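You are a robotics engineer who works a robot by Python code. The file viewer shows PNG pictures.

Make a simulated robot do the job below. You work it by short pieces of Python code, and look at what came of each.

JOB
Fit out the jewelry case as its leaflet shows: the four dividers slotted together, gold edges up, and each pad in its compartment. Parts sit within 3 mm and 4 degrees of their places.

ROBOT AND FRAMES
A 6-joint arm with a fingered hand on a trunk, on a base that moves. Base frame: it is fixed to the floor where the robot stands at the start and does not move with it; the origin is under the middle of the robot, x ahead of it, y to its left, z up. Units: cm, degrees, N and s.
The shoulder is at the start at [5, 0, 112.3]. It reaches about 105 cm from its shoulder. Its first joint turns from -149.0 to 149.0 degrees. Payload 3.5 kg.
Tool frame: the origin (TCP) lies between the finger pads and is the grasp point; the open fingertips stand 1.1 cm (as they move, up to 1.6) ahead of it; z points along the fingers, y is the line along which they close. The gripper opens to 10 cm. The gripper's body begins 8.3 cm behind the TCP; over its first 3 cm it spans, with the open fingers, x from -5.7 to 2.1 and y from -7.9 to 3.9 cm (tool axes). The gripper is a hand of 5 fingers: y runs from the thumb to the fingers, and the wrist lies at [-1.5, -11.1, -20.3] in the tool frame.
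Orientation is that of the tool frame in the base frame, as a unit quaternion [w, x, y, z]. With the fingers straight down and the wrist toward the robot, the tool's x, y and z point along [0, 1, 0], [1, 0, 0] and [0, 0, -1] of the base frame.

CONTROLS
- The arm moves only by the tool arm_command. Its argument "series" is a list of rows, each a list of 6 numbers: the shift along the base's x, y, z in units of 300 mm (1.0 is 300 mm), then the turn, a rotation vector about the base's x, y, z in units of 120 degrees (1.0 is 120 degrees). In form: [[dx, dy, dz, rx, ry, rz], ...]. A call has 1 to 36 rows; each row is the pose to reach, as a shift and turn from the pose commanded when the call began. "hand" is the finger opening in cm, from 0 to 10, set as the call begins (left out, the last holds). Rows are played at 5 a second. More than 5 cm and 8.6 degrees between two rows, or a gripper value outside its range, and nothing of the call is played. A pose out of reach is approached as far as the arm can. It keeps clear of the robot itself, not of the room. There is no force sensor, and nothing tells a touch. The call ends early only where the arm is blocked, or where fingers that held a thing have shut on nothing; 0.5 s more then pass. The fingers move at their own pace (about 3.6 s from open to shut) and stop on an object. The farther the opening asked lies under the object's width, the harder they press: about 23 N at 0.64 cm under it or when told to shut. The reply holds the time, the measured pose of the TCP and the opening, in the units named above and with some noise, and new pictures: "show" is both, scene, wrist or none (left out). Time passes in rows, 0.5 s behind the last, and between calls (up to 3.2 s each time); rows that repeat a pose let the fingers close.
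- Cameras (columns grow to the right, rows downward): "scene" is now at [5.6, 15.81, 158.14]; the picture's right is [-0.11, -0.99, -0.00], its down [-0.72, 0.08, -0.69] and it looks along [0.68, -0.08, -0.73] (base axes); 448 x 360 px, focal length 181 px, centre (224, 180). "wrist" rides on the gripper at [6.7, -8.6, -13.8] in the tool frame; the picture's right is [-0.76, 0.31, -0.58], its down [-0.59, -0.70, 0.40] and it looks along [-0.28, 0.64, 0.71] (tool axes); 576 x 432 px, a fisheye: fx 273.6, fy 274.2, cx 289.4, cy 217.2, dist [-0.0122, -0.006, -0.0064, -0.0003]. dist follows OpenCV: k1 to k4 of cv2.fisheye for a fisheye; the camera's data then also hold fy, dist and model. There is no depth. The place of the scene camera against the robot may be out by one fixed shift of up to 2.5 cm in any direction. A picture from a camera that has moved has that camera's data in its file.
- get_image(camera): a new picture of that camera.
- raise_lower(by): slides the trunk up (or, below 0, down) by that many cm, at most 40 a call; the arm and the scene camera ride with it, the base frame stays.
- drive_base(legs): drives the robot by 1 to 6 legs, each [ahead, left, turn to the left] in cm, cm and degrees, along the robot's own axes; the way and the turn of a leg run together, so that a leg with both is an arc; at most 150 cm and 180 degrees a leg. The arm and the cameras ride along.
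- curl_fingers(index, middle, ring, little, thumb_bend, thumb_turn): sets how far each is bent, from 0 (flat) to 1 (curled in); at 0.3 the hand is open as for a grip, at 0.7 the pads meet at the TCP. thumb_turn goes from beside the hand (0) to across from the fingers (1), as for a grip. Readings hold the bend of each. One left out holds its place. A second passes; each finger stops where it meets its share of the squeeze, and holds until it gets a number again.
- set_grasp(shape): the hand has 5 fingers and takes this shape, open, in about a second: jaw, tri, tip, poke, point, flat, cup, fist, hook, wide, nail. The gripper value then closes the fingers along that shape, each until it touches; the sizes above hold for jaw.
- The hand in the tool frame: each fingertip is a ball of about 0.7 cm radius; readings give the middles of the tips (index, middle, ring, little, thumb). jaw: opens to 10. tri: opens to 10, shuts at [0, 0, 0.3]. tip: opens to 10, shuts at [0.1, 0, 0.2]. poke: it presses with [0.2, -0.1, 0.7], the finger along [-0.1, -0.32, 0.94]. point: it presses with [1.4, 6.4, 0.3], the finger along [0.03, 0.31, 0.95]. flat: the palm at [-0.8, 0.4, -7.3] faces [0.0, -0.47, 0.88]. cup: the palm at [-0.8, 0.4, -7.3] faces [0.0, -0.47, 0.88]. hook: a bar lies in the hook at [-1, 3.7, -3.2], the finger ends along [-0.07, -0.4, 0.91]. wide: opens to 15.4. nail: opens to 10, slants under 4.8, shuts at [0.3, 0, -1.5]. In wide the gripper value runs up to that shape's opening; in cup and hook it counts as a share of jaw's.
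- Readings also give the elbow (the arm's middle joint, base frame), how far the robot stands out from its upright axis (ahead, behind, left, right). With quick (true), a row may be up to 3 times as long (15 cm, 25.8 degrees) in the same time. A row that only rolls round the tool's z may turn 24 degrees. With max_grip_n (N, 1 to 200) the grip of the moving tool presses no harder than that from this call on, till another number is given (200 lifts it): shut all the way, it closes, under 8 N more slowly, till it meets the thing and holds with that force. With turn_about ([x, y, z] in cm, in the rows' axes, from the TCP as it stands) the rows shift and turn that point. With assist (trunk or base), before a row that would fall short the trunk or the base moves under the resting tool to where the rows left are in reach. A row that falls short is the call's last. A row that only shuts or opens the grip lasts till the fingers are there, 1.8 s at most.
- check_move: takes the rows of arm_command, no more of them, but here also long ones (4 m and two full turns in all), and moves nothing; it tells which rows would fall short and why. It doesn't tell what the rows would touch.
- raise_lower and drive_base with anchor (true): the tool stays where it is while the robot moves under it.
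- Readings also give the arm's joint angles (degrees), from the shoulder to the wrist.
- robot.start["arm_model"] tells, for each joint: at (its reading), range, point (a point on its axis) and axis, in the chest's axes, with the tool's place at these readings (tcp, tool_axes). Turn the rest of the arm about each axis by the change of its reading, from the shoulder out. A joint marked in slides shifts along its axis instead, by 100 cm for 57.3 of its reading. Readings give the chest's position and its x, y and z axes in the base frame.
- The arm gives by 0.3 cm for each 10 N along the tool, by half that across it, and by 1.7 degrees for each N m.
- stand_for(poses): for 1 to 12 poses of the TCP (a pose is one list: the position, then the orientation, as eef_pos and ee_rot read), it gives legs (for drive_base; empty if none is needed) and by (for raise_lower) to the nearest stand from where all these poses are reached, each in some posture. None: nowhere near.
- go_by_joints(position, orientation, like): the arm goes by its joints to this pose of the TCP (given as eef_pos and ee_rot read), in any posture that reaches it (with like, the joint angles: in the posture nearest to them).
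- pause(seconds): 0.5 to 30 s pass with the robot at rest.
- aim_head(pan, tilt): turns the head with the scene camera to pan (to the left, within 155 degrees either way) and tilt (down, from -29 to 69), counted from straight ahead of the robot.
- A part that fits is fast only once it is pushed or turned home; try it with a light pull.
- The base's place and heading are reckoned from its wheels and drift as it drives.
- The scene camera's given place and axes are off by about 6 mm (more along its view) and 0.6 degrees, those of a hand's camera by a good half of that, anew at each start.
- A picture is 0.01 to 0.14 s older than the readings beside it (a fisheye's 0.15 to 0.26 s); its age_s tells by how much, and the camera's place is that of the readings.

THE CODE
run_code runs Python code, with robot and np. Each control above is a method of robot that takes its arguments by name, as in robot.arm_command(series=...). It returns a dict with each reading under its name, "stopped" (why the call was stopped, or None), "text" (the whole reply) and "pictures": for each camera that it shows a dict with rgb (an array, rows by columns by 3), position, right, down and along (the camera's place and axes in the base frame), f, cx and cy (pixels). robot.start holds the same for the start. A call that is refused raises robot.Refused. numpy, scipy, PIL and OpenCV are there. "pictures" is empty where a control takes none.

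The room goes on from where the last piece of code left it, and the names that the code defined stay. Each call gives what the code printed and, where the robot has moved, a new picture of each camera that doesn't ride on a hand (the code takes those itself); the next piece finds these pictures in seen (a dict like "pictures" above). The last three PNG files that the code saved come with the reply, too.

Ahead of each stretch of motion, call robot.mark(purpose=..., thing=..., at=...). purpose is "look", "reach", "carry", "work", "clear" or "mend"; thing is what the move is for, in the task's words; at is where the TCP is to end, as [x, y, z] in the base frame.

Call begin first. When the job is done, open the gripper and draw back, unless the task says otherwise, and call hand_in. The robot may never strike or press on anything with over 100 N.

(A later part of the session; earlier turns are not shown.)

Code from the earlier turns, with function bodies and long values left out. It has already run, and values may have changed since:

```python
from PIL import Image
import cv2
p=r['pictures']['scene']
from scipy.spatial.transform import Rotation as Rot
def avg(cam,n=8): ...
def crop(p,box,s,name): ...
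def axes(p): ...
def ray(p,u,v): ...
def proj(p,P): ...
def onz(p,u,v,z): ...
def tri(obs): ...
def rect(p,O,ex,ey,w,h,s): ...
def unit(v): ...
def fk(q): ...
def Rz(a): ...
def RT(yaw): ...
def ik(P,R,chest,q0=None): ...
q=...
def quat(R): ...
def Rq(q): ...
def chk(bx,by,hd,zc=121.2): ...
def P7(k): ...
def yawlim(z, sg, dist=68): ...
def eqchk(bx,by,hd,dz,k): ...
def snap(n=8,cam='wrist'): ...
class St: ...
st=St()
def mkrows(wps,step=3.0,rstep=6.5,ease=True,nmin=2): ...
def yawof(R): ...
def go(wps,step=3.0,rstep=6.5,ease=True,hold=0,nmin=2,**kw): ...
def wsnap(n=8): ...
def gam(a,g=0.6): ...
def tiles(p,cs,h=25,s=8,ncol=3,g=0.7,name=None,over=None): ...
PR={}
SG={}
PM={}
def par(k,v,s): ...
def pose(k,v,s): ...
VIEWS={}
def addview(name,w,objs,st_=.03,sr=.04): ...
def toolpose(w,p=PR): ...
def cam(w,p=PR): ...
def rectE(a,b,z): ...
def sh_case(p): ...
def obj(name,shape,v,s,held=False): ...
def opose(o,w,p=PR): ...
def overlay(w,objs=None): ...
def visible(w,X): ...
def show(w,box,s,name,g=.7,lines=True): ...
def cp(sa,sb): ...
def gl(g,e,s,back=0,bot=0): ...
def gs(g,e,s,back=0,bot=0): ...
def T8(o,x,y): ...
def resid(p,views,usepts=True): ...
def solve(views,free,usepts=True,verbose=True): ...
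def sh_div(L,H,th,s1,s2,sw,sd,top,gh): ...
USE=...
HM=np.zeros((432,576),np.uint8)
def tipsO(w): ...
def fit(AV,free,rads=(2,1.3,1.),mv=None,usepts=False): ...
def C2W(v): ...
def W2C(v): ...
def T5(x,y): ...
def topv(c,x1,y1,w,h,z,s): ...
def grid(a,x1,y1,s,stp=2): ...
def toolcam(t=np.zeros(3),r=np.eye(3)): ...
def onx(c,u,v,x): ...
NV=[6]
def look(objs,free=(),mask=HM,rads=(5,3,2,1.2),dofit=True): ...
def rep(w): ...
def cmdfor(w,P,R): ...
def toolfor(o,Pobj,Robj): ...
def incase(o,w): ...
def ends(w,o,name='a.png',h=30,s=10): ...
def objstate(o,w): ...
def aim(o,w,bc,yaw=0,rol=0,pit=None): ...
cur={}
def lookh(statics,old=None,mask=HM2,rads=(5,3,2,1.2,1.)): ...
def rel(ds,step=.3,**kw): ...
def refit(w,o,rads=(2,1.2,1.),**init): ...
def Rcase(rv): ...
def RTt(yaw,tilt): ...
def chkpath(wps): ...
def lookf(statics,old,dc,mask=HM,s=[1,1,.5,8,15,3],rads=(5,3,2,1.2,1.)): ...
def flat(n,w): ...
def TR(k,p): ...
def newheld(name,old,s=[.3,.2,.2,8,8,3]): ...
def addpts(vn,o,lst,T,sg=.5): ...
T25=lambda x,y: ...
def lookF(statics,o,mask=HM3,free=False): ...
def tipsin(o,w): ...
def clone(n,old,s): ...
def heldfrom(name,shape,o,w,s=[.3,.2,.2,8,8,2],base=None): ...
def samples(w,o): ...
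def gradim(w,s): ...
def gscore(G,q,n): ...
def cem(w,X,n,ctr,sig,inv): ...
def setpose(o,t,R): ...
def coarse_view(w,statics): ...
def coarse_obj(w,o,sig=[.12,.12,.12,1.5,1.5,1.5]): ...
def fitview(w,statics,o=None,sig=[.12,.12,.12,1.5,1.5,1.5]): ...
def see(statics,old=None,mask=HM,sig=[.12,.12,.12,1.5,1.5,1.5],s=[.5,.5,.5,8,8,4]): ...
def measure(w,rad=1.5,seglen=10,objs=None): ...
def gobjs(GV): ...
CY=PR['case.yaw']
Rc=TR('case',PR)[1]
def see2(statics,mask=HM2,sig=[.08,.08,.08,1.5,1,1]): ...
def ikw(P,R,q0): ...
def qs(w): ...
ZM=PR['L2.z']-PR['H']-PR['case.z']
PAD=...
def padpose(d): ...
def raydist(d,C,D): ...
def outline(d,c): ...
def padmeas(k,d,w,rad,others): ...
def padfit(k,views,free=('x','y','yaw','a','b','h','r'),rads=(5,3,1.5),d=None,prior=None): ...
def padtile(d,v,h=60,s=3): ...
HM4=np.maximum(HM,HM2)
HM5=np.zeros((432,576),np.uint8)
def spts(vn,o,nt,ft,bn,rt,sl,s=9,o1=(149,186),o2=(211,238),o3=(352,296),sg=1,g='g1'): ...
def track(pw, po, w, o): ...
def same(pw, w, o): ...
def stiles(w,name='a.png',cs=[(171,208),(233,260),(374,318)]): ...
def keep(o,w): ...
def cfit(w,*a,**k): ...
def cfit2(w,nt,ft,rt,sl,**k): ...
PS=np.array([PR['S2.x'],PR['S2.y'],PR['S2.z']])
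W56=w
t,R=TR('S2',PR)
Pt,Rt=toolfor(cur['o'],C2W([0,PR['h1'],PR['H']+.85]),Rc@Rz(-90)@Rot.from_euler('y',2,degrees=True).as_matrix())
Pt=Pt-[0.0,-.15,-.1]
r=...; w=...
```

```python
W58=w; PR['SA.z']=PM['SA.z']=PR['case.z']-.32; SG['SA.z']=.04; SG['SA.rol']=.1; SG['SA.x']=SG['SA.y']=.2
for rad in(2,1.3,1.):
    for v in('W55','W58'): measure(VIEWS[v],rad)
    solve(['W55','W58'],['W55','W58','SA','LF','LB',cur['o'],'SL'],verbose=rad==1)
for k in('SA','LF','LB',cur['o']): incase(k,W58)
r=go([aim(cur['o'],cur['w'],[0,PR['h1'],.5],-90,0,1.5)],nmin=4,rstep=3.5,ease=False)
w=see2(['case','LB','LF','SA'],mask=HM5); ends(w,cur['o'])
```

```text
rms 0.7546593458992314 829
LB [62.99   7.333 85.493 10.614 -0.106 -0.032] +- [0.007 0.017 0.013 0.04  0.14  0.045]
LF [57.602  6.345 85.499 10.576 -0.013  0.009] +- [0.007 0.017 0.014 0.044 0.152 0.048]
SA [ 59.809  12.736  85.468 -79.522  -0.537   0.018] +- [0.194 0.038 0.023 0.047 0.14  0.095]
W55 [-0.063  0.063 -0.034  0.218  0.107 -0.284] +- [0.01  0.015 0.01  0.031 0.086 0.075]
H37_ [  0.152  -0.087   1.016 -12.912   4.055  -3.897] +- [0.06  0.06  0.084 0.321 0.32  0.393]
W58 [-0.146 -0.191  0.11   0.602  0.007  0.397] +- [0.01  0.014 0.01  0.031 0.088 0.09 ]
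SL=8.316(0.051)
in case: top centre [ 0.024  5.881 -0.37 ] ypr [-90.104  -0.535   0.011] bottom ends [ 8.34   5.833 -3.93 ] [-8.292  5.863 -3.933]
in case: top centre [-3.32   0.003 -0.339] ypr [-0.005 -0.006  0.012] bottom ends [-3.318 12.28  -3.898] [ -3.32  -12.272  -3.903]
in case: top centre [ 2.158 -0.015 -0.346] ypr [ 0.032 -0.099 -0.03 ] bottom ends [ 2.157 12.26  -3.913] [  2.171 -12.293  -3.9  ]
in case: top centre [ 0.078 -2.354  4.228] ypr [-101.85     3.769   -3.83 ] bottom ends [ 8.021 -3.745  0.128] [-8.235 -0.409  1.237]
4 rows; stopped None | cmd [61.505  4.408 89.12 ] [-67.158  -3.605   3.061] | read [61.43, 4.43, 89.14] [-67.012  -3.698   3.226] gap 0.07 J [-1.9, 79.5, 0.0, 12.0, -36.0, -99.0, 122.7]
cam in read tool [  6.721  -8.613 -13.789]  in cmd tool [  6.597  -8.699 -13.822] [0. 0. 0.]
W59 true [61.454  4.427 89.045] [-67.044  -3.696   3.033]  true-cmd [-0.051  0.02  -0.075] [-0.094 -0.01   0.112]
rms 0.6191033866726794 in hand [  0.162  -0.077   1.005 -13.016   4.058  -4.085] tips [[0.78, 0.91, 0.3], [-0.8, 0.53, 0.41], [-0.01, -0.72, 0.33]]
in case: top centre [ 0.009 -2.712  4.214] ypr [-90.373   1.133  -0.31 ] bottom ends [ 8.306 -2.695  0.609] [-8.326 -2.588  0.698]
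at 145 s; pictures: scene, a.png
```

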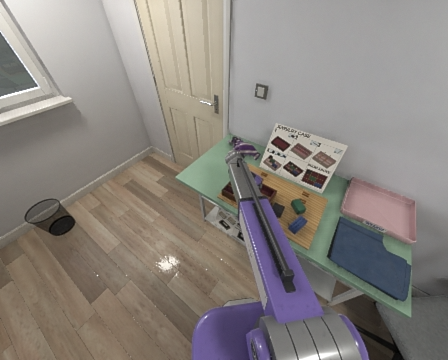

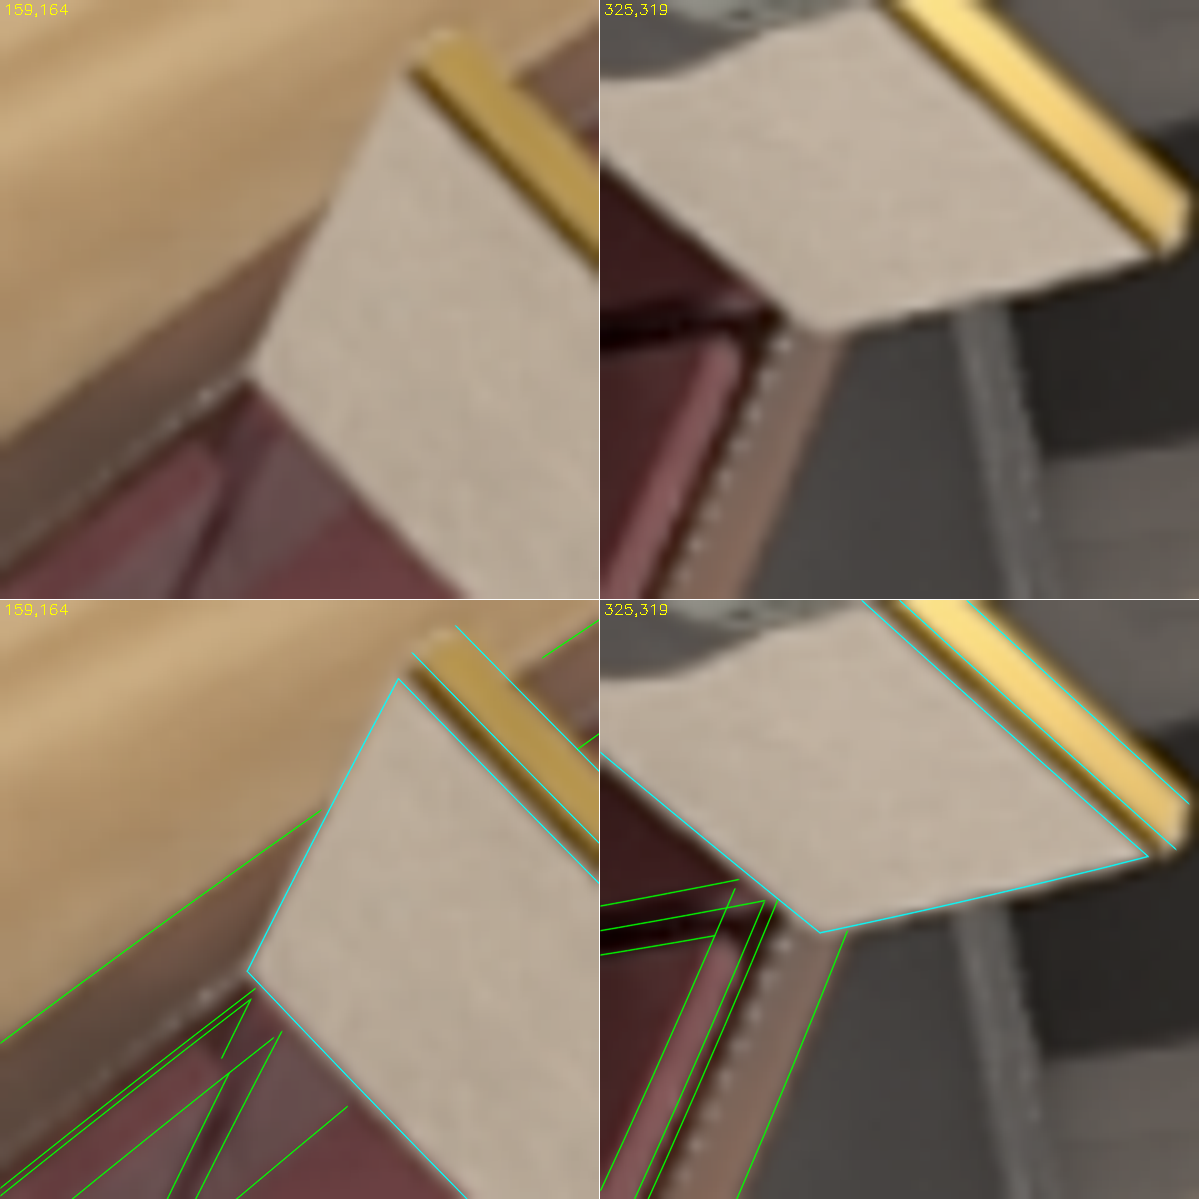

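```python
r=go([aim(cur['o'],cur['w'],[0,PR['h1']-.01,.1],-90,-.2,None)],nmin=3,ease=False)
w=see2(['case','LB','LF','SA'],mask=HM5); ends(w,cur['o'])
```

```text
3 rows; stopped None | cmd [61.499  4.466 88.567] [-66.794  -3.629   3.168] | read [61.48, 4.4, 88.51] [-66.656  -3.732   3.328] gap 0.07 J [-1.9, 79.0, 0.0, 12.0, -36.1, -98.4, 122.6]
cam in read tool [  6.696  -8.738 -13.693]  in cmd tool [  6.587  -8.728 -13.64 ] [0. 0. 0.]
W60 true [61.476  4.516 88.452] [-67.056  -3.617   3.317]  true-cmd [-0.023  0.05  -0.115] [ 0.069 -0.132 -0.253]
rms 0.5845162713432207 in hand [  0.161  -0.075   1.006 -13.011   4.044  -4.079] tips [[0.78, 0.91, 0.3], [-0.8, 0.53, 0.41], [-0.01, -0.72, 0.33]]
in case: top centre [ 0.044 -2.631  3.62 ] ypr [-90.357   1.258  -0.045] bottom ends [ 8.358 -2.604  0.054] [-8.274 -2.501  0.067]
at 146 s; pictures: scene, a.png
```

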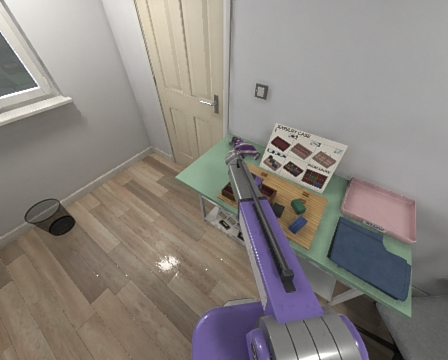

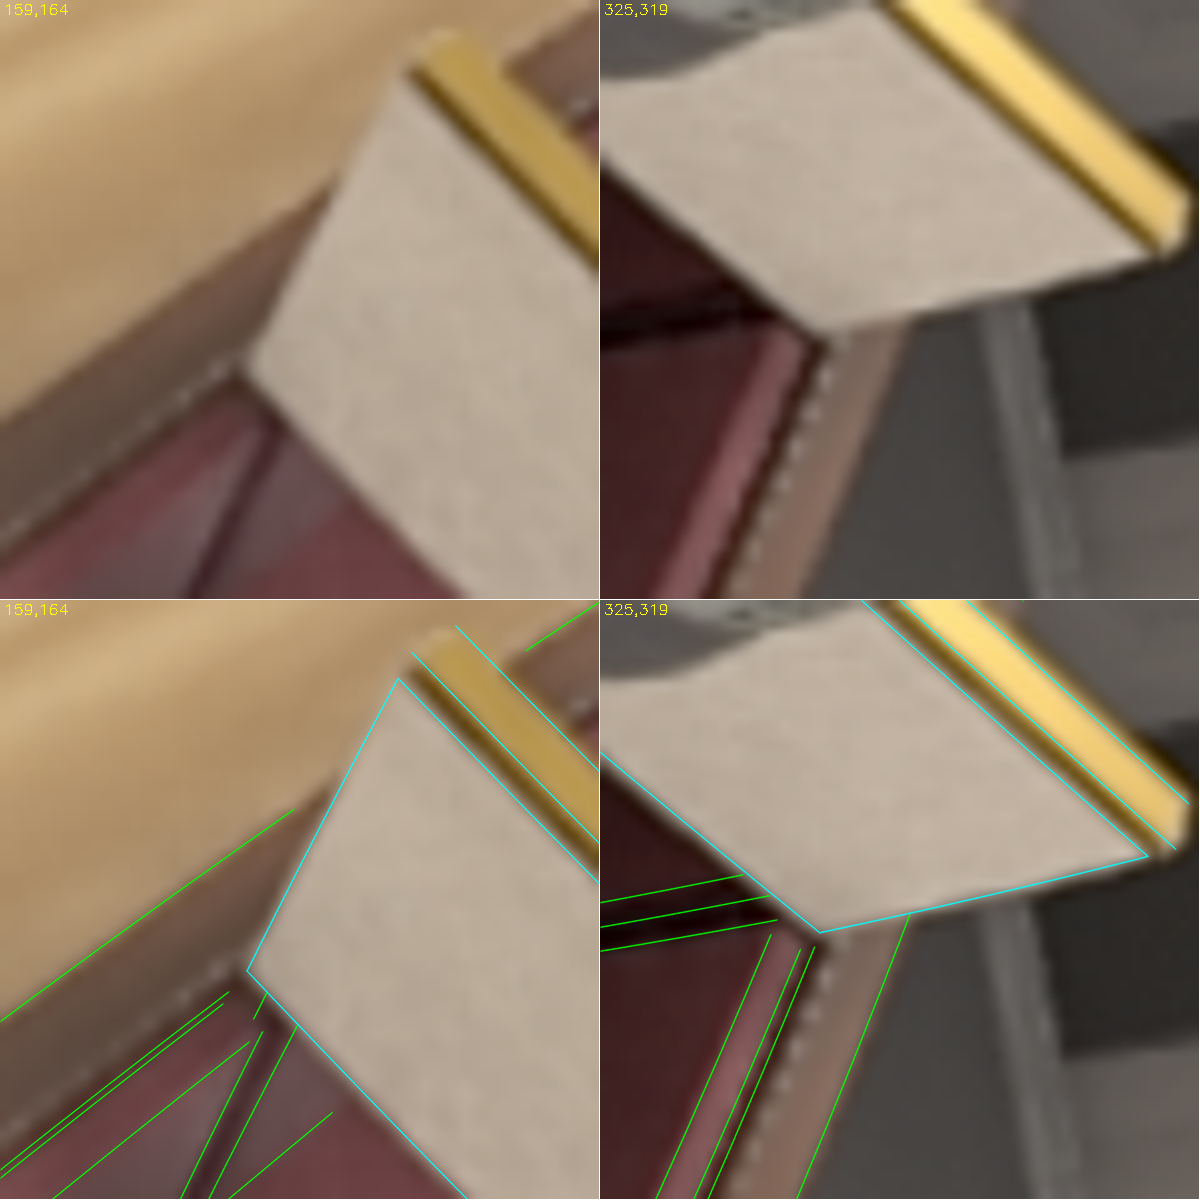

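```python
P1,R1=aim(cur['o'],cur['w'],[-0.01,PR['h1']-.02,.05],-90,None,None)
r=go([(P1,R1),(P1+[0,0,-.9],R1)],step=.2,rstep=.2,ease=False)
w=see2(['case','LB','LF','SA'],mask=HM5); ends(w,cur['o'])
```

```text
7 rows; stopped None | cmd [61.456  4.416 87.657] [-66.436  -3.629   3.168] | read [61.41, 4.37, 87.59] [-66.659  -3.844   3.305] gap 0.07 J [-2.0, 78.3, 0.0, 12.1, -36.0, -97.8, 123.1]
cam in read tool [  6.835  -8.721 -13.806]  in cmd tool [  6.773  -8.731 -13.721] [0. 0. 0.]
W61 true [61.431  4.45  87.645] [-66.565  -3.678   3.287]  true-cmd [-0.024  0.033 -0.011] [ 0.002 -0.129 -0.121]
rms 0.5706115224551565 in hand [  0.198  -0.015   1.019 -13.      4.986  -5.858] tips [[0.78, 0.91, 0.3], [-0.8, 0.53, 0.41], [0.1, -0.69, 0.25]]
in case: top centre [ 0.055 -2.708  2.833] ypr [-89.792   2.131  -1.838] bottom ends [ 8.252 -2.536 -0.99 ] [-8.372 -2.616 -0.457]
at 148 s; pictures: scene, a.png
```

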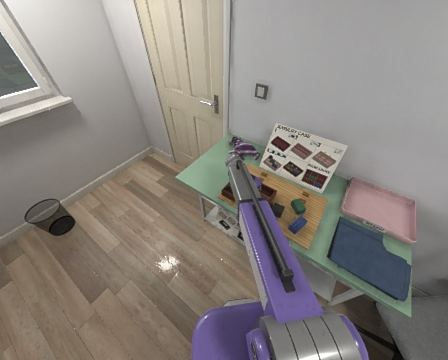

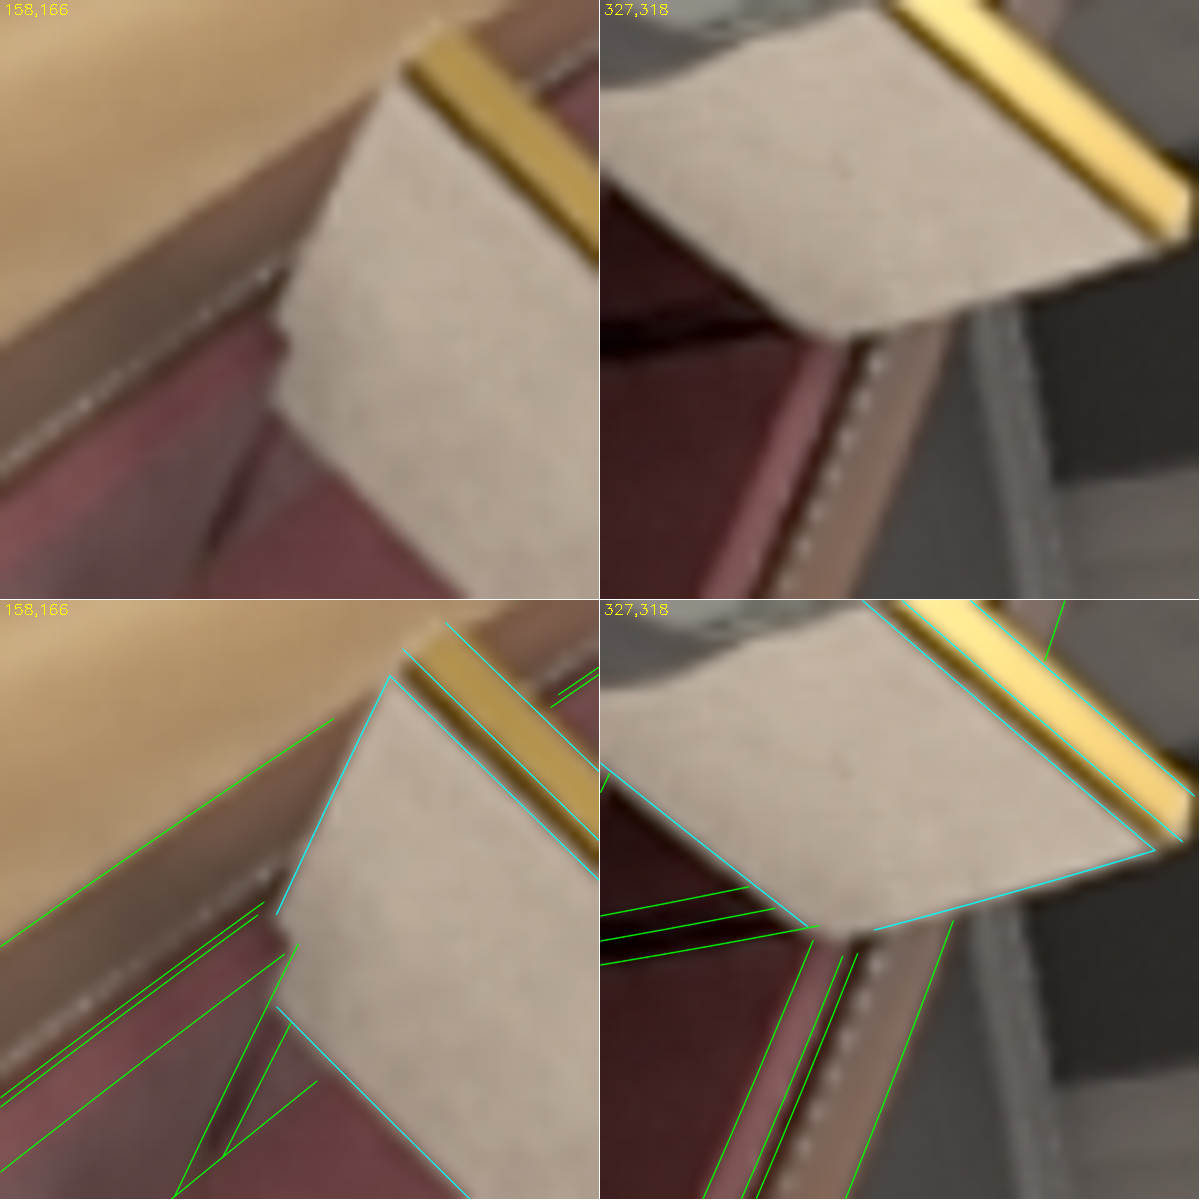

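```python
R1=Rcase([0,0,1.0])@st.R; R2=Rcase([0,-1.0,0])@R1
r=go([(st.P+Rc@[0.02,-.02,.25],R1),(st.P+Rc@[.03,-.02,-.4],R2)],step=.18,rstep=.4,ease=False)
w=see2(['case','LB','LF','SA'],mask=HM5,sig=[.08,.08,.08,1.5,1.5,1]); ends(w,cur['o'])
```

```text
7 rows; stopped None | cmd [61.489  4.402 87.257] [-65.5   -3.87   4.14] | read [61.42, 4.44, 87.34] [-65.633  -4.043   4.055] gap 0.07 J [-2.2, 77.9, 0.0, 11.9, -36.8, -96.6, 123.2]
cam in read tool [  6.732  -8.585 -13.699]  in cmd tool [  6.732  -8.672 -13.751] [0. 0. 0.]
W62 true [61.467  4.456 87.301] [-65.584  -3.878   4.171]  true-cmd [-0.022  0.054  0.045] [ 0.005 -0.031 -0.082]
rms 0.5772718934228289 in hand [  0.224   0.051   1.012 -14.086   5.531  -8.794] tips [[0.78, 0.91, 0.3], [-0.8, 0.53, 0.41], [0.1, -0.69, 0.25]]
in case: top centre [ 0.147 -2.719  2.488] ypr [-89.751   2.765  -3.814] bottom ends [ 8.207 -2.486 -1.614] [-8.388 -2.611 -0.509]
at 150 s; pictures: scene, a.png
```

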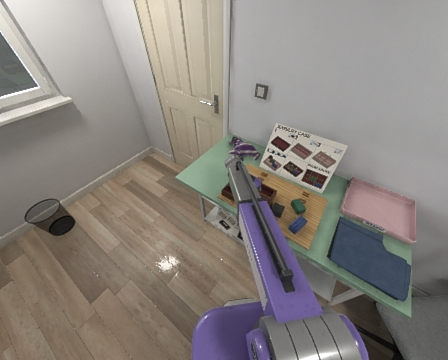

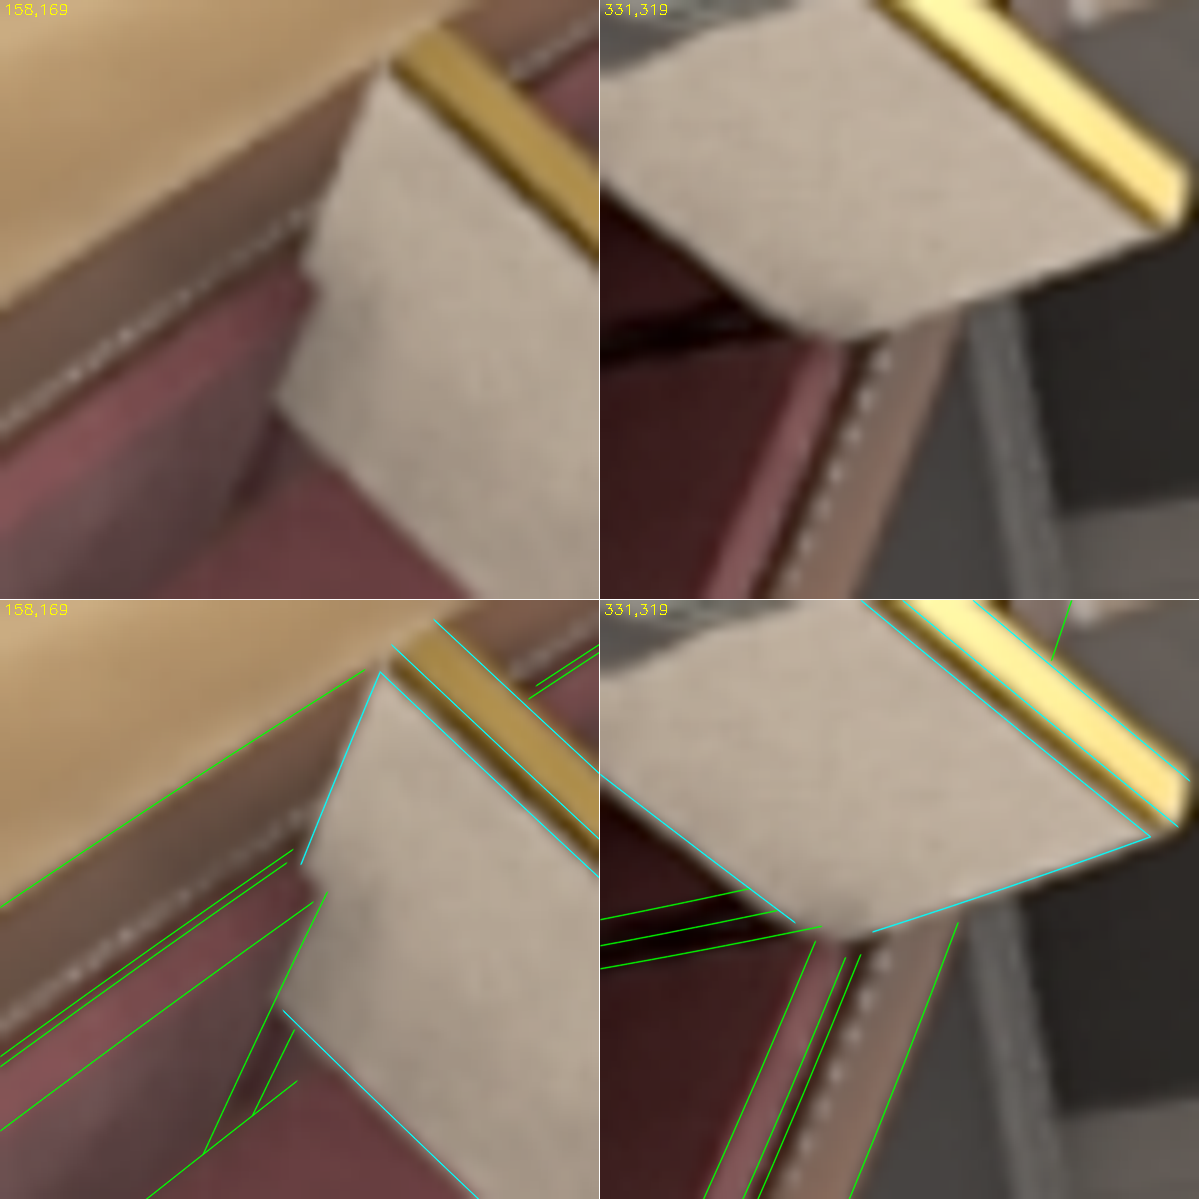

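```python
r=go([(st.P+Rc@[.05,0.02,.55],Rcase([0,-1.2,-.4])@st.R)],step=.18,rstep=.4,ease=False)
w=see2(['case','LB','LF','SA'],mask=HM5,sig=[.08,.08,.08,1.5,2.5,1]); ends(w,cur['o'])
```

```text
4 rows; stopped None | cmd [61.534  4.431 87.807] [-65.982  -4.154   5.309] | read [61.34, 4.51, 87.77] [-65.786  -4.143   5.093] gap 0.37 J [-2.4, 78.1, 0.0, 11.7, -37.3, -96.4, 123.7]
cam in read tool [  6.647  -8.539 -13.648]  in cmd tool [  6.519  -8.708 -13.617] [0. 0. 0.]
W63 true [61.47   4.409 87.556] [-65.635  -4.085   5.079]  true-cmd [-0.064 -0.022 -0.251] [-0.032  0.238  0.33 ]
rms 0.5797467124731909 in hand [  0.2    -0.005   0.993 -14.619   5.832  -6.322] tips [[0.78, 0.91, 0.3], [-0.8, 0.53, 0.41], [0.1, -0.72, 0.28]]
in case: top centre [ 0.068 -2.758  2.717] ypr [-90.19    3.13   -0.384] bottom ends [ 8.361 -2.588 -0.895] [-8.271 -2.539 -0.783]
at 151 s; pictures: scene, a.png
```

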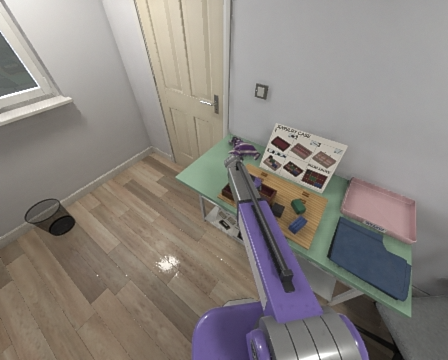

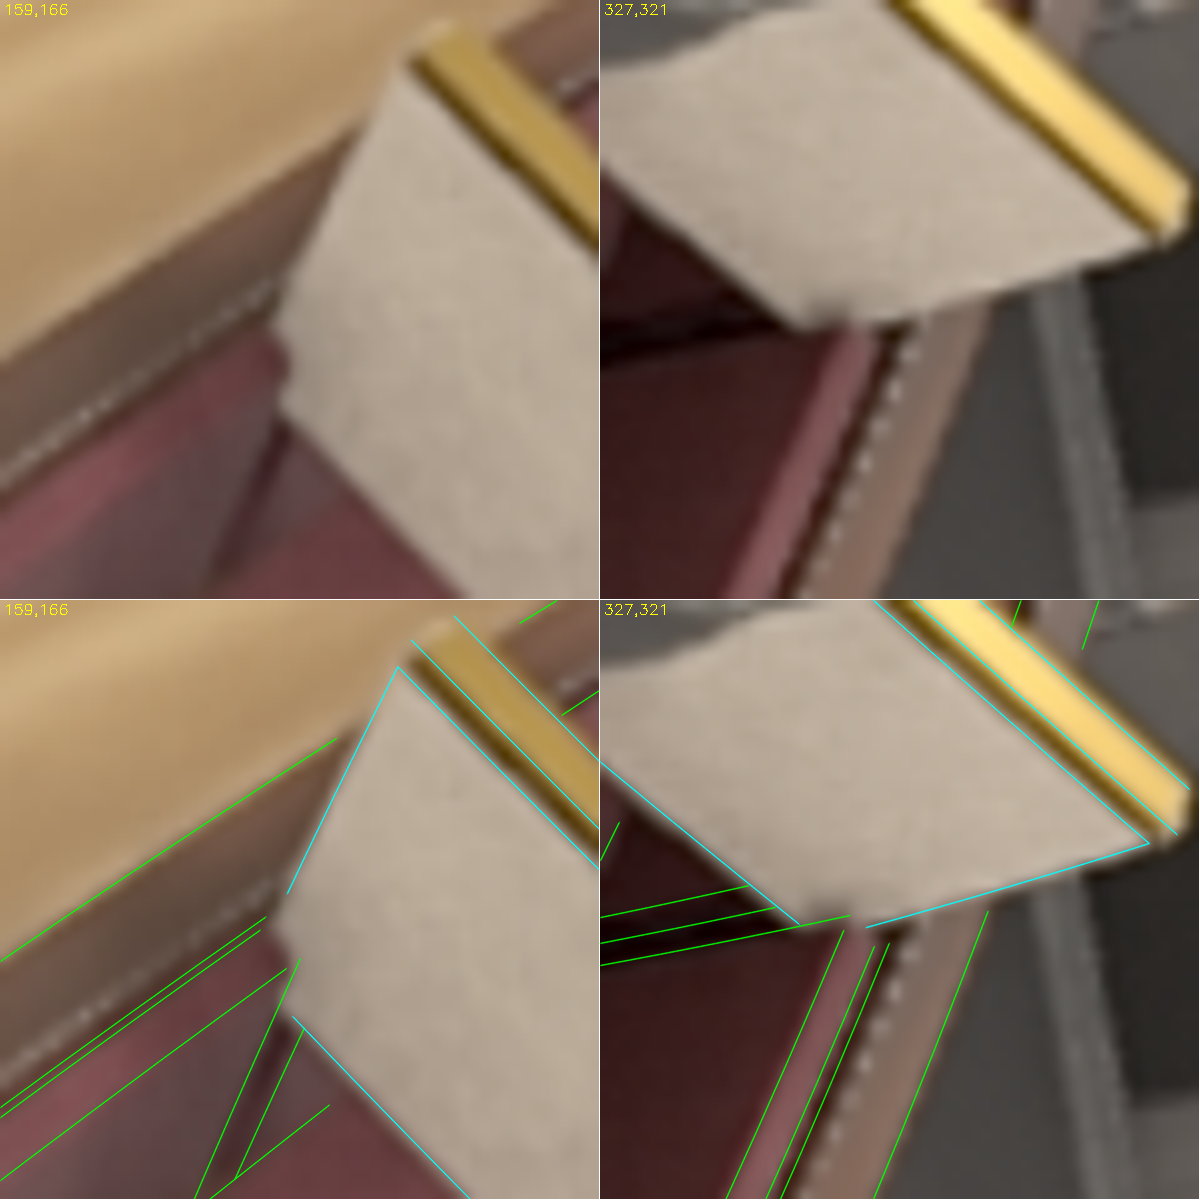

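```python
r=rel([(-.02,.08,-.6),(-.02,.1,-1.7)],step=.3)
w=see2(['case','LB','LF','SA'],mask=HM5,sig=[.08,.08,.08,1.5,1.5,1]); b,e=objstate(cur['o'],w)
if abs(e[2])<2 and b[2]<-2:
    robot.mark(purpose='work',thing='far short divider',at=list(map(float,st.P-[0,0,1.7])))
    r=go([(st.P+[0,0,-3.9-b[2]-.25],Rcase([0,e[2]*.7,0])@st.R)],step=.3,ease=False)
    w=see2(['case','LB','LF','SA'],mask=HM5,sig=[.08,.08,.08,1.5,1.5,1])
show(w,(60,60,440,420),3.1,'a.png',lines=False);
```

```text
6 rows; stopped None | cmd [61.496  4.526 86.107] [-65.982  -4.154   5.309] | read [61.33, 4.45, 86.01] [-65.798  -4.103   5.454] gap 0.42 J [-2.5, 76.7, 0.0, 11.9, -37.3, -95.1, 125.0]
cam in read tool [  6.809  -8.68  -13.924]  in cmd tool [  6.552  -8.69  -13.874] [0. 0. 0.]
W64 true [61.398  4.551 86.059] [-65.706  -3.992   5.576]  true-cmd [-0.098  0.025 -0.048] [ 0.257 -0.176  0.294]
rms 0.6942340198963137 in hand [  0.147  -0.056   1.017 -14.316   3.308  -4.484] tips [[0.82, 0.97, 0.33], [-0.8, 0.53, 0.41], [-0.04, -0.8, 0.28]]
in case: top centre [-0.05  -2.568  1.234] ypr [-90.181   0.798   1.89 ] bottom ends [ 8.379 -2.549 -2.05 ] [-8.244 -2.489 -2.598]
7 rows; stopped None | cmd [61.496  4.526 84.281] [-65.892  -3.845   4.02 ] | read [61.5, 4.51, 84.36] [-65.854  -3.925   4.088] gap 0.3 J [-2.1, 75.6, 0.0, 12.4, -36.5, -94.7, 124.5]
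cam in read tool [  6.736  -8.664 -14.002]  in cmd tool [  6.715  -8.667 -14.077] [0. 0. 0.]
W65 true [61.462  4.577 84.476] [-65.658  -4.033   4.754]  true-cmd [-0.035  0.051  0.195] [ 0.129 -0.745  0.284]
rms 0.7940754795146179 in hand [  0.054  -0.048   1.132 -13.931   1.419  -5.101] tips [[0.82, 0.97, 0.33], [-0.92, 0.45, 0.38], [-0.03, -0.7, 0.26]]
in case: top centre [ 0.006 -2.453 -0.238] ypr [-90.     -1.357   0.47 ] bottom ends [ 8.351 -2.535 -3.73 ] [-8.281 -2.539 -3.866]
at 154 s; pictures: scene, a.png
```

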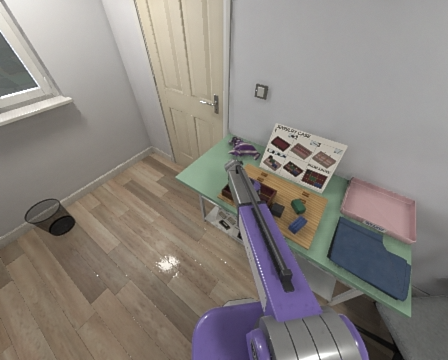

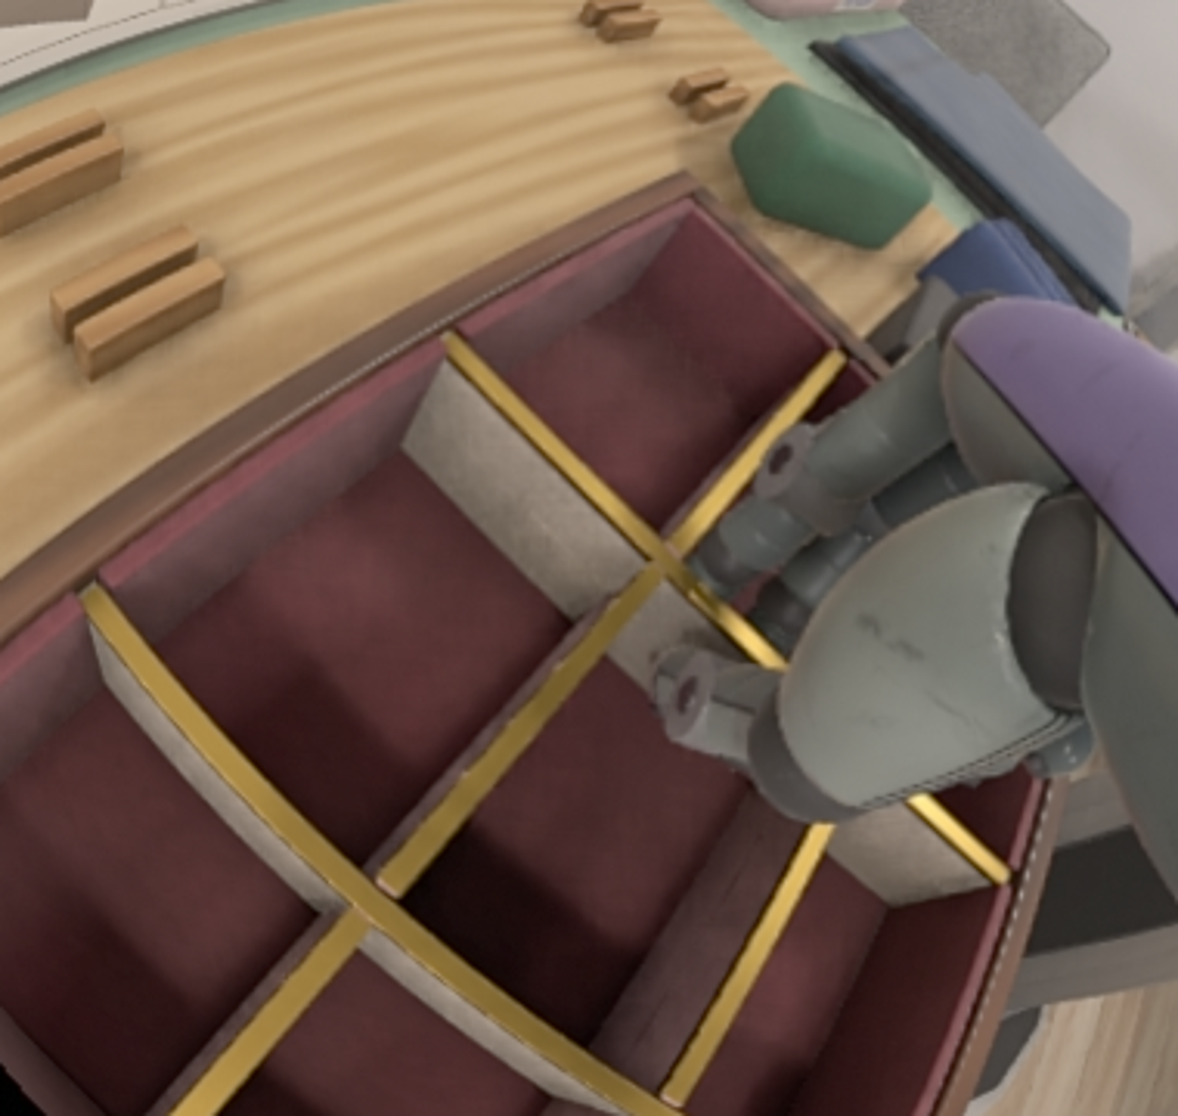

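```python
robot.mark(purpose='clear',thing='far short divider',at=list(map(float,st.P+[0,0,4])))
r=go([(st.P+Rc@[-.05,0,.25],st.R)],nmin=1,hold=2,hand=1.6)
r=go([(st.P+Rc@[-.35,0,.6],st.R),(st.P+Rc@[-.35,0,3.0],st.R),(st.P+Rc@[-.5,-.8,4.8],RT(CY-70))],step=1.5)
obj('SB','S',[*C2W([0,PR['h1'],-.32]),CY-90,0,0],[.1,.2,.3,.5,1,1.5])
ALL=['case','LB','LF','SA','SB']
w=see(ALL,mask=HM4); fit([w['name']],[w['name'],'SB','SA','LB','LF'],rads=(2,1.3,1))
for k in ALL[1:]: incase(k,w)
W66=w; show(w,(0,30,480,432),2.4,'b.png',lines=False)
def padgrasp(d,depth=1.0): return C2W([d['x'],d['y'],ZM+d['h']-depth+.35]),RT(CY+d['yaw'])
Pg,Rg=padgrasp(PAD['K'])
robot.mark(purpose='reach',thing='black pad',at=list(map(float,Pg)))
r=go([(C2W([-1,-12,4.5]),RT(CY-30)),(Pg+[0,0.5,4.2],RT(CY)),(Pg+[0,0,3.0],Rg)],step=2.2,rstep=7,hand=7.4); print(r['fingertips'])
HM6=HM.copy(); cv2.fillPoly(HM6,[np.array([(235,320),(235,365),(300,378),(345,350),(330,300),(330,175),(290,190),(275,225),(275,250)])],1)
w=see(['case'],mask=HM6); W67=w
crop(w,(0,0,576,432),2,'a.png')
```

```text
4 rows; stopped None | cmd [61.447  4.516 84.531] [-65.892  -3.845   4.02 ] | read [61.34, 4.51, 84.42] [-65.847  -3.789   4.   ] gap 2.04 J [-2.3, 75.7, 0.0, 12.3, -36.4, -94.8, 124.6]
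5 rows; stopped None | cmd [61.102  3.638 89.331] [-59.418   0.      0.   ] | read [61.13, 3.68, 89.32] [-59.399  -0.03    0.11 ] gap 1.63 J [-0.8, 80.1, 0.0, 10.8, -34.0, -94.9, 113.9]
cam in read tool [  6.795  -8.549 -13.711]  in cmd tool [  6.811  -8.58  -13.709] [0. 0. 0.]
W66 true [60.909  3.738 89.197] [-59.347  -0.376   1.036]  true-cmd [-0.193  0.099 -0.134] [ 0.204 -1.083  0.075]
TCP in case [-0.548 -3.167  3.358] rms 0.9154211090113596
rms 0.5928556966309873 435
LB [63.109  7.169 85.546 10.613  1.678  0.001] +- [0.056 0.294 0.03  0.047 0.163 0.05 ]
LF [57.667  6.334 85.539 10.636  0.189  0.   ] +- [0.017 0.028 0.03  0.117 0.222 0.05 ]
SA [ 59.57   12.631  85.535 -79.497   0.466   0.   ] +- [0.091 0.022 0.04  0.061 0.167 0.1  ]
SB [ 61.335   4.511  85.621 -79.405  -0.446   0.297] +- [0.1   0.105 0.185 0.373 0.352 0.74 ]
W66 [-0.132 -0.029 -0.048  0.082 -0.012  0.106] +- [0.015 0.02  0.009 0.039 0.115 0.113]

in case: top centre [ 2.245 -0.197 -0.293] ypr [0.031 1.685 0.003] bottom ends [ 2.134 12.079 -3.852] [  2.147 -12.474  -3.854]
in case: top centre [-3.258 -0.019 -0.299] ypr [0.054 0.196 0.003] bottom ends [-3.281 12.257 -3.859] [ -3.258 -12.295  -3.861]
in case: top centre [-0.231  5.821 -0.304] ypr [-90.079   0.469  -0.007] bottom ends [ 8.085  5.839 -3.866] [-8.547  5.862 -3.864]
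in case: top centre [ 0.012 -2.485 -0.218] ypr [-89.987  -0.444   0.289] bottom ends [ 8.346 -2.51  -3.737] [-8.286 -2.515 -3.821]
NOT MOVED would fall short: row 10, 11, 12 (row 10: joint 3 at its end (1 is at the shoulder); short by 0.6 cm and 3.0 degrees; the last pose is in reach with the trunk moved by -30.0 cm; with assist the robot looks for a place from which the rows are in reach)
fingertips at the last pose, as now bent (base frame): [[64.0, -10.1, 87.6], [64.5, -11.8, 87.6], [61.8, -14.1, 92.1], [62.2, -15.0, 92.9], [61.2, -11.8, 87.7]]
Traceback (most recent call last):
  File "code98", line 13, in <module>
    r=go([(C2W([-1,-12,4.5]),RT(CY-30)),(Pg+[0,0.5,4.2],RT(CY)),(Pg+[0,0,3.0],Rg)],step=2.2,rstep=7,hand=7.4); print(r['fingertips'])
  File "code13", line 26, in go
    if not t.startswith('every row'): print('NOT MOVED',t); raise RuntimeError(t)
                                                            ^^^^^^^^^^^^^^^^^^^^^
RuntimeError: would fall short: row 10, 11, 12 (row 10: joint 3 at its end (1 is at the shoulder); short by 0.6 cm and 3.0 degrees; the last pose is in reach with the trunk moved by -30.0 cm; with assist the robot looks for a place from which the rows are in reach)
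fingertips at the last pose, as now bent (base frame): [[64.0, -10.1, 87.6], [64.5, -11.8, 87.6], [61.8, -14.1, 92.1], [62.2, -15.0, 92.9], [61.2, -11.8, 87.7]]
at 157 s; pictures: scene, b.png
```

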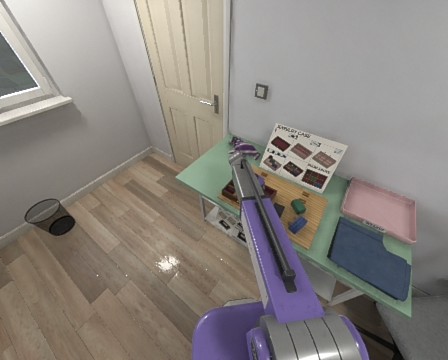

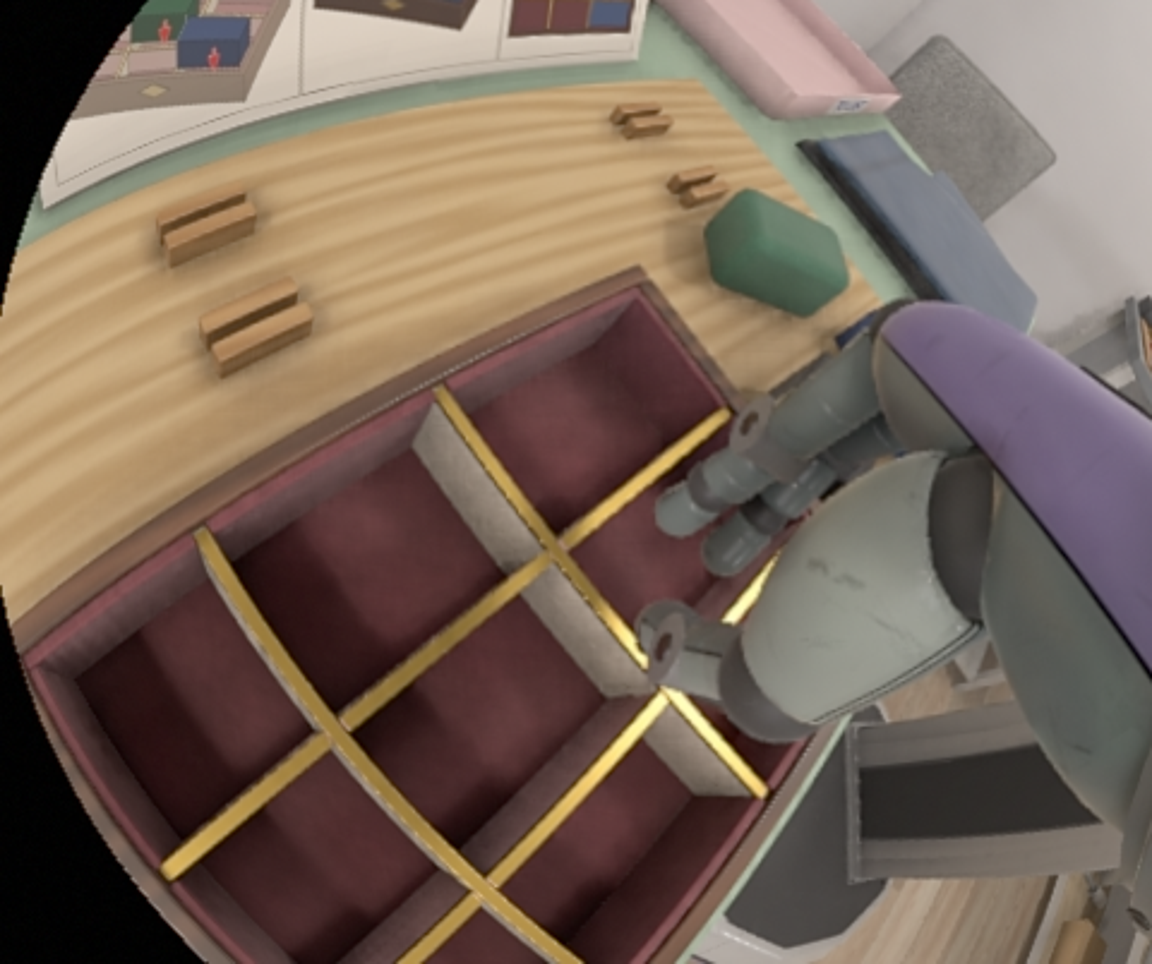

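```python
import inspect
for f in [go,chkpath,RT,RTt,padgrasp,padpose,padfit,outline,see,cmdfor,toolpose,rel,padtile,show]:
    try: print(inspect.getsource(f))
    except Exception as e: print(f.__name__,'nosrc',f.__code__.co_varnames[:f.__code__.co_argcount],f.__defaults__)
print(PAD, list(VIEWS.keys()))
```

```text
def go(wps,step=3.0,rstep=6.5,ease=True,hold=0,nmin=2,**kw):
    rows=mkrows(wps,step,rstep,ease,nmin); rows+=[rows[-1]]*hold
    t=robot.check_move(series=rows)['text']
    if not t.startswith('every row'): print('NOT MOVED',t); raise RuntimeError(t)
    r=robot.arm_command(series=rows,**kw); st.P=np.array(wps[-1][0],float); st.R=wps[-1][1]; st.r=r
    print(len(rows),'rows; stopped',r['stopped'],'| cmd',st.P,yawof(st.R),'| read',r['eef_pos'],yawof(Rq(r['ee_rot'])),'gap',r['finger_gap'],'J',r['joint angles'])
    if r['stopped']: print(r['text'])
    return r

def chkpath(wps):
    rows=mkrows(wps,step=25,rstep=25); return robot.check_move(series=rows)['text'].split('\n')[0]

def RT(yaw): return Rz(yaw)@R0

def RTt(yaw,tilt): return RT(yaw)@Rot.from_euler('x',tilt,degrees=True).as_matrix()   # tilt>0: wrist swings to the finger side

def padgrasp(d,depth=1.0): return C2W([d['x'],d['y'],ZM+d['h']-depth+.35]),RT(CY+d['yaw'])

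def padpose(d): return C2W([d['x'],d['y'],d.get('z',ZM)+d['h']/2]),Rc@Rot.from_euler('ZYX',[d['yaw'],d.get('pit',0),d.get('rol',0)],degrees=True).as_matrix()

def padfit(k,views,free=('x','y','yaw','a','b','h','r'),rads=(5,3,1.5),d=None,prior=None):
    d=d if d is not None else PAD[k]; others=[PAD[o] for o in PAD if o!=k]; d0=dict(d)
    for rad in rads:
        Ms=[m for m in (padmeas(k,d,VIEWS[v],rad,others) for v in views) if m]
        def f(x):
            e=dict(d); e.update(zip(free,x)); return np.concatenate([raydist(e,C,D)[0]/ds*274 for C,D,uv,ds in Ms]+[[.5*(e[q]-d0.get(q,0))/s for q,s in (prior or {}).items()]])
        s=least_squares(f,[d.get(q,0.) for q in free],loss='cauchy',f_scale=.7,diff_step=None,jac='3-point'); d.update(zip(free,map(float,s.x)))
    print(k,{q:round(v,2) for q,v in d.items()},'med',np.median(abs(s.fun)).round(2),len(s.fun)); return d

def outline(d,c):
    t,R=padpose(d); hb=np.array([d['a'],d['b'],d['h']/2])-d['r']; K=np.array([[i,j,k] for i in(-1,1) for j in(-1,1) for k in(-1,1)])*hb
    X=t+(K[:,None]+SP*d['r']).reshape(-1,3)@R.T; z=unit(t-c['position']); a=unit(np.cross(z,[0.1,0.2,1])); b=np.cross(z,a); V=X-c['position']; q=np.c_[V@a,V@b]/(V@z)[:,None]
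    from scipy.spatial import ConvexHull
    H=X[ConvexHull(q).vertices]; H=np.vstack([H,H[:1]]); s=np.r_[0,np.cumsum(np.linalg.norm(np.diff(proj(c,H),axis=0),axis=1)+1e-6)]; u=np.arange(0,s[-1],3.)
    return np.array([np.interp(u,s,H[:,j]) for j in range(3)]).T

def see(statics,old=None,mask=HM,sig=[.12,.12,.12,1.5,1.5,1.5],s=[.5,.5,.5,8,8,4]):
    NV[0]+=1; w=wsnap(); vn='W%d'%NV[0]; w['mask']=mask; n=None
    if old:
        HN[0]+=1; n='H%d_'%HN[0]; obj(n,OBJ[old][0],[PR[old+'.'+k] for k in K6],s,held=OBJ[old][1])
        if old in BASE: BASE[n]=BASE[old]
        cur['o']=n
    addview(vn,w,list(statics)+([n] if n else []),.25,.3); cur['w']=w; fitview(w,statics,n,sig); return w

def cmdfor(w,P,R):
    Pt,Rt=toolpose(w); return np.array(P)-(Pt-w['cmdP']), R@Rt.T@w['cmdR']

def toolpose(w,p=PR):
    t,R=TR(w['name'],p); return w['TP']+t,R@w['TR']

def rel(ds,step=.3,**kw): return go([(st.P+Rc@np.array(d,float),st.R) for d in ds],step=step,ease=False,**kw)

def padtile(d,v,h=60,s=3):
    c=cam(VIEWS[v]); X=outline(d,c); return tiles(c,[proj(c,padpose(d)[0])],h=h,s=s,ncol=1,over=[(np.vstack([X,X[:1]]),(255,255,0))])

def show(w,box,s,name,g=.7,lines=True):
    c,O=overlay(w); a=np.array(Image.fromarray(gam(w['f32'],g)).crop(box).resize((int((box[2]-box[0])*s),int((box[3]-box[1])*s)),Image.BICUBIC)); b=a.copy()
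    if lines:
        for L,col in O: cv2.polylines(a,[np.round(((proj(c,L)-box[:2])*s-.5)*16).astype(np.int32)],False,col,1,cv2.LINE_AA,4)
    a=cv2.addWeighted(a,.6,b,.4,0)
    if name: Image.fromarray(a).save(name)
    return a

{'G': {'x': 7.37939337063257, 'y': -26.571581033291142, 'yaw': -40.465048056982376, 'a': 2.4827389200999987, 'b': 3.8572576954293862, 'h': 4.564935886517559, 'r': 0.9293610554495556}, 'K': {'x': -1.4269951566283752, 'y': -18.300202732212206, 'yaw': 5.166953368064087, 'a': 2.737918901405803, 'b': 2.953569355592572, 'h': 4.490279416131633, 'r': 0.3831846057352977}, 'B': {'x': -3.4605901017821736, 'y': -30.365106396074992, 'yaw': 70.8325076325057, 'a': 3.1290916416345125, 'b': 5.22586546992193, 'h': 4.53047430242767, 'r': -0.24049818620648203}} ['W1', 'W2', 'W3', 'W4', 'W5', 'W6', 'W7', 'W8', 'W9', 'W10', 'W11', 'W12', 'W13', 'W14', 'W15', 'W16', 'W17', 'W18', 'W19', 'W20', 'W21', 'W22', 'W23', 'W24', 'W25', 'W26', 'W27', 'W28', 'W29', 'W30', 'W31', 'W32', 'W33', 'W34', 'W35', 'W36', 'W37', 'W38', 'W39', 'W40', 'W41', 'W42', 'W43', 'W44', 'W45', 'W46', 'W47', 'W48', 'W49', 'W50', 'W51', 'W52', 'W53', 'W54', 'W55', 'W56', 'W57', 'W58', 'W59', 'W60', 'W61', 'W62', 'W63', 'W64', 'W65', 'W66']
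at 157 s; pictures: none, as the robot has not moved
```

```python
r=robot.get_image('scene'); p=r['pictures']['scene']
Image.fromarray(p['rgb']).resize((448*3,360*3),Image.BICUBIC).save('s.png')
r2=robot.get_image('wrist'); q=r2['pictures']['wrist']
Image.fromarray(q['rgb']).resize((576*2,432*2),Image.BICUBIC).save('w.png')
print(r['text'])
import os; print([f for f in os.listdir('.') if f.endswith('png')])
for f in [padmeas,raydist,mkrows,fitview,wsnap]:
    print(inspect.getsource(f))
```

```text
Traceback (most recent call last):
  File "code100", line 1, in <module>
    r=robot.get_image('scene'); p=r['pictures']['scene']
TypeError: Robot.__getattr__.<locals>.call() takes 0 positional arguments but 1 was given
at 157 s; pictures: none, as the robot has not moved
```

```python
r=robot.get_image(camera='scene'); p=r['pictures']['scene']
Image.fromarray(p['rgb']).resize((448*3,360*3),Image.BICUBIC).save('s.png')
r2=robot.get_image(camera='wrist'); q=r2['pictures']['wrist']
Image.fromarray(q['rgb']).resize((576*2,432*2),Image.BICUBIC).save('w.png')
print(r['text'])
import os; print([f for f in os.listdir('.') if f.endswith('png')])
```

```text
taken
['a.png', 'c.png', 's.png', 'w.png', 'b.png']
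at 157 s; pictures: s.png, w.png
```

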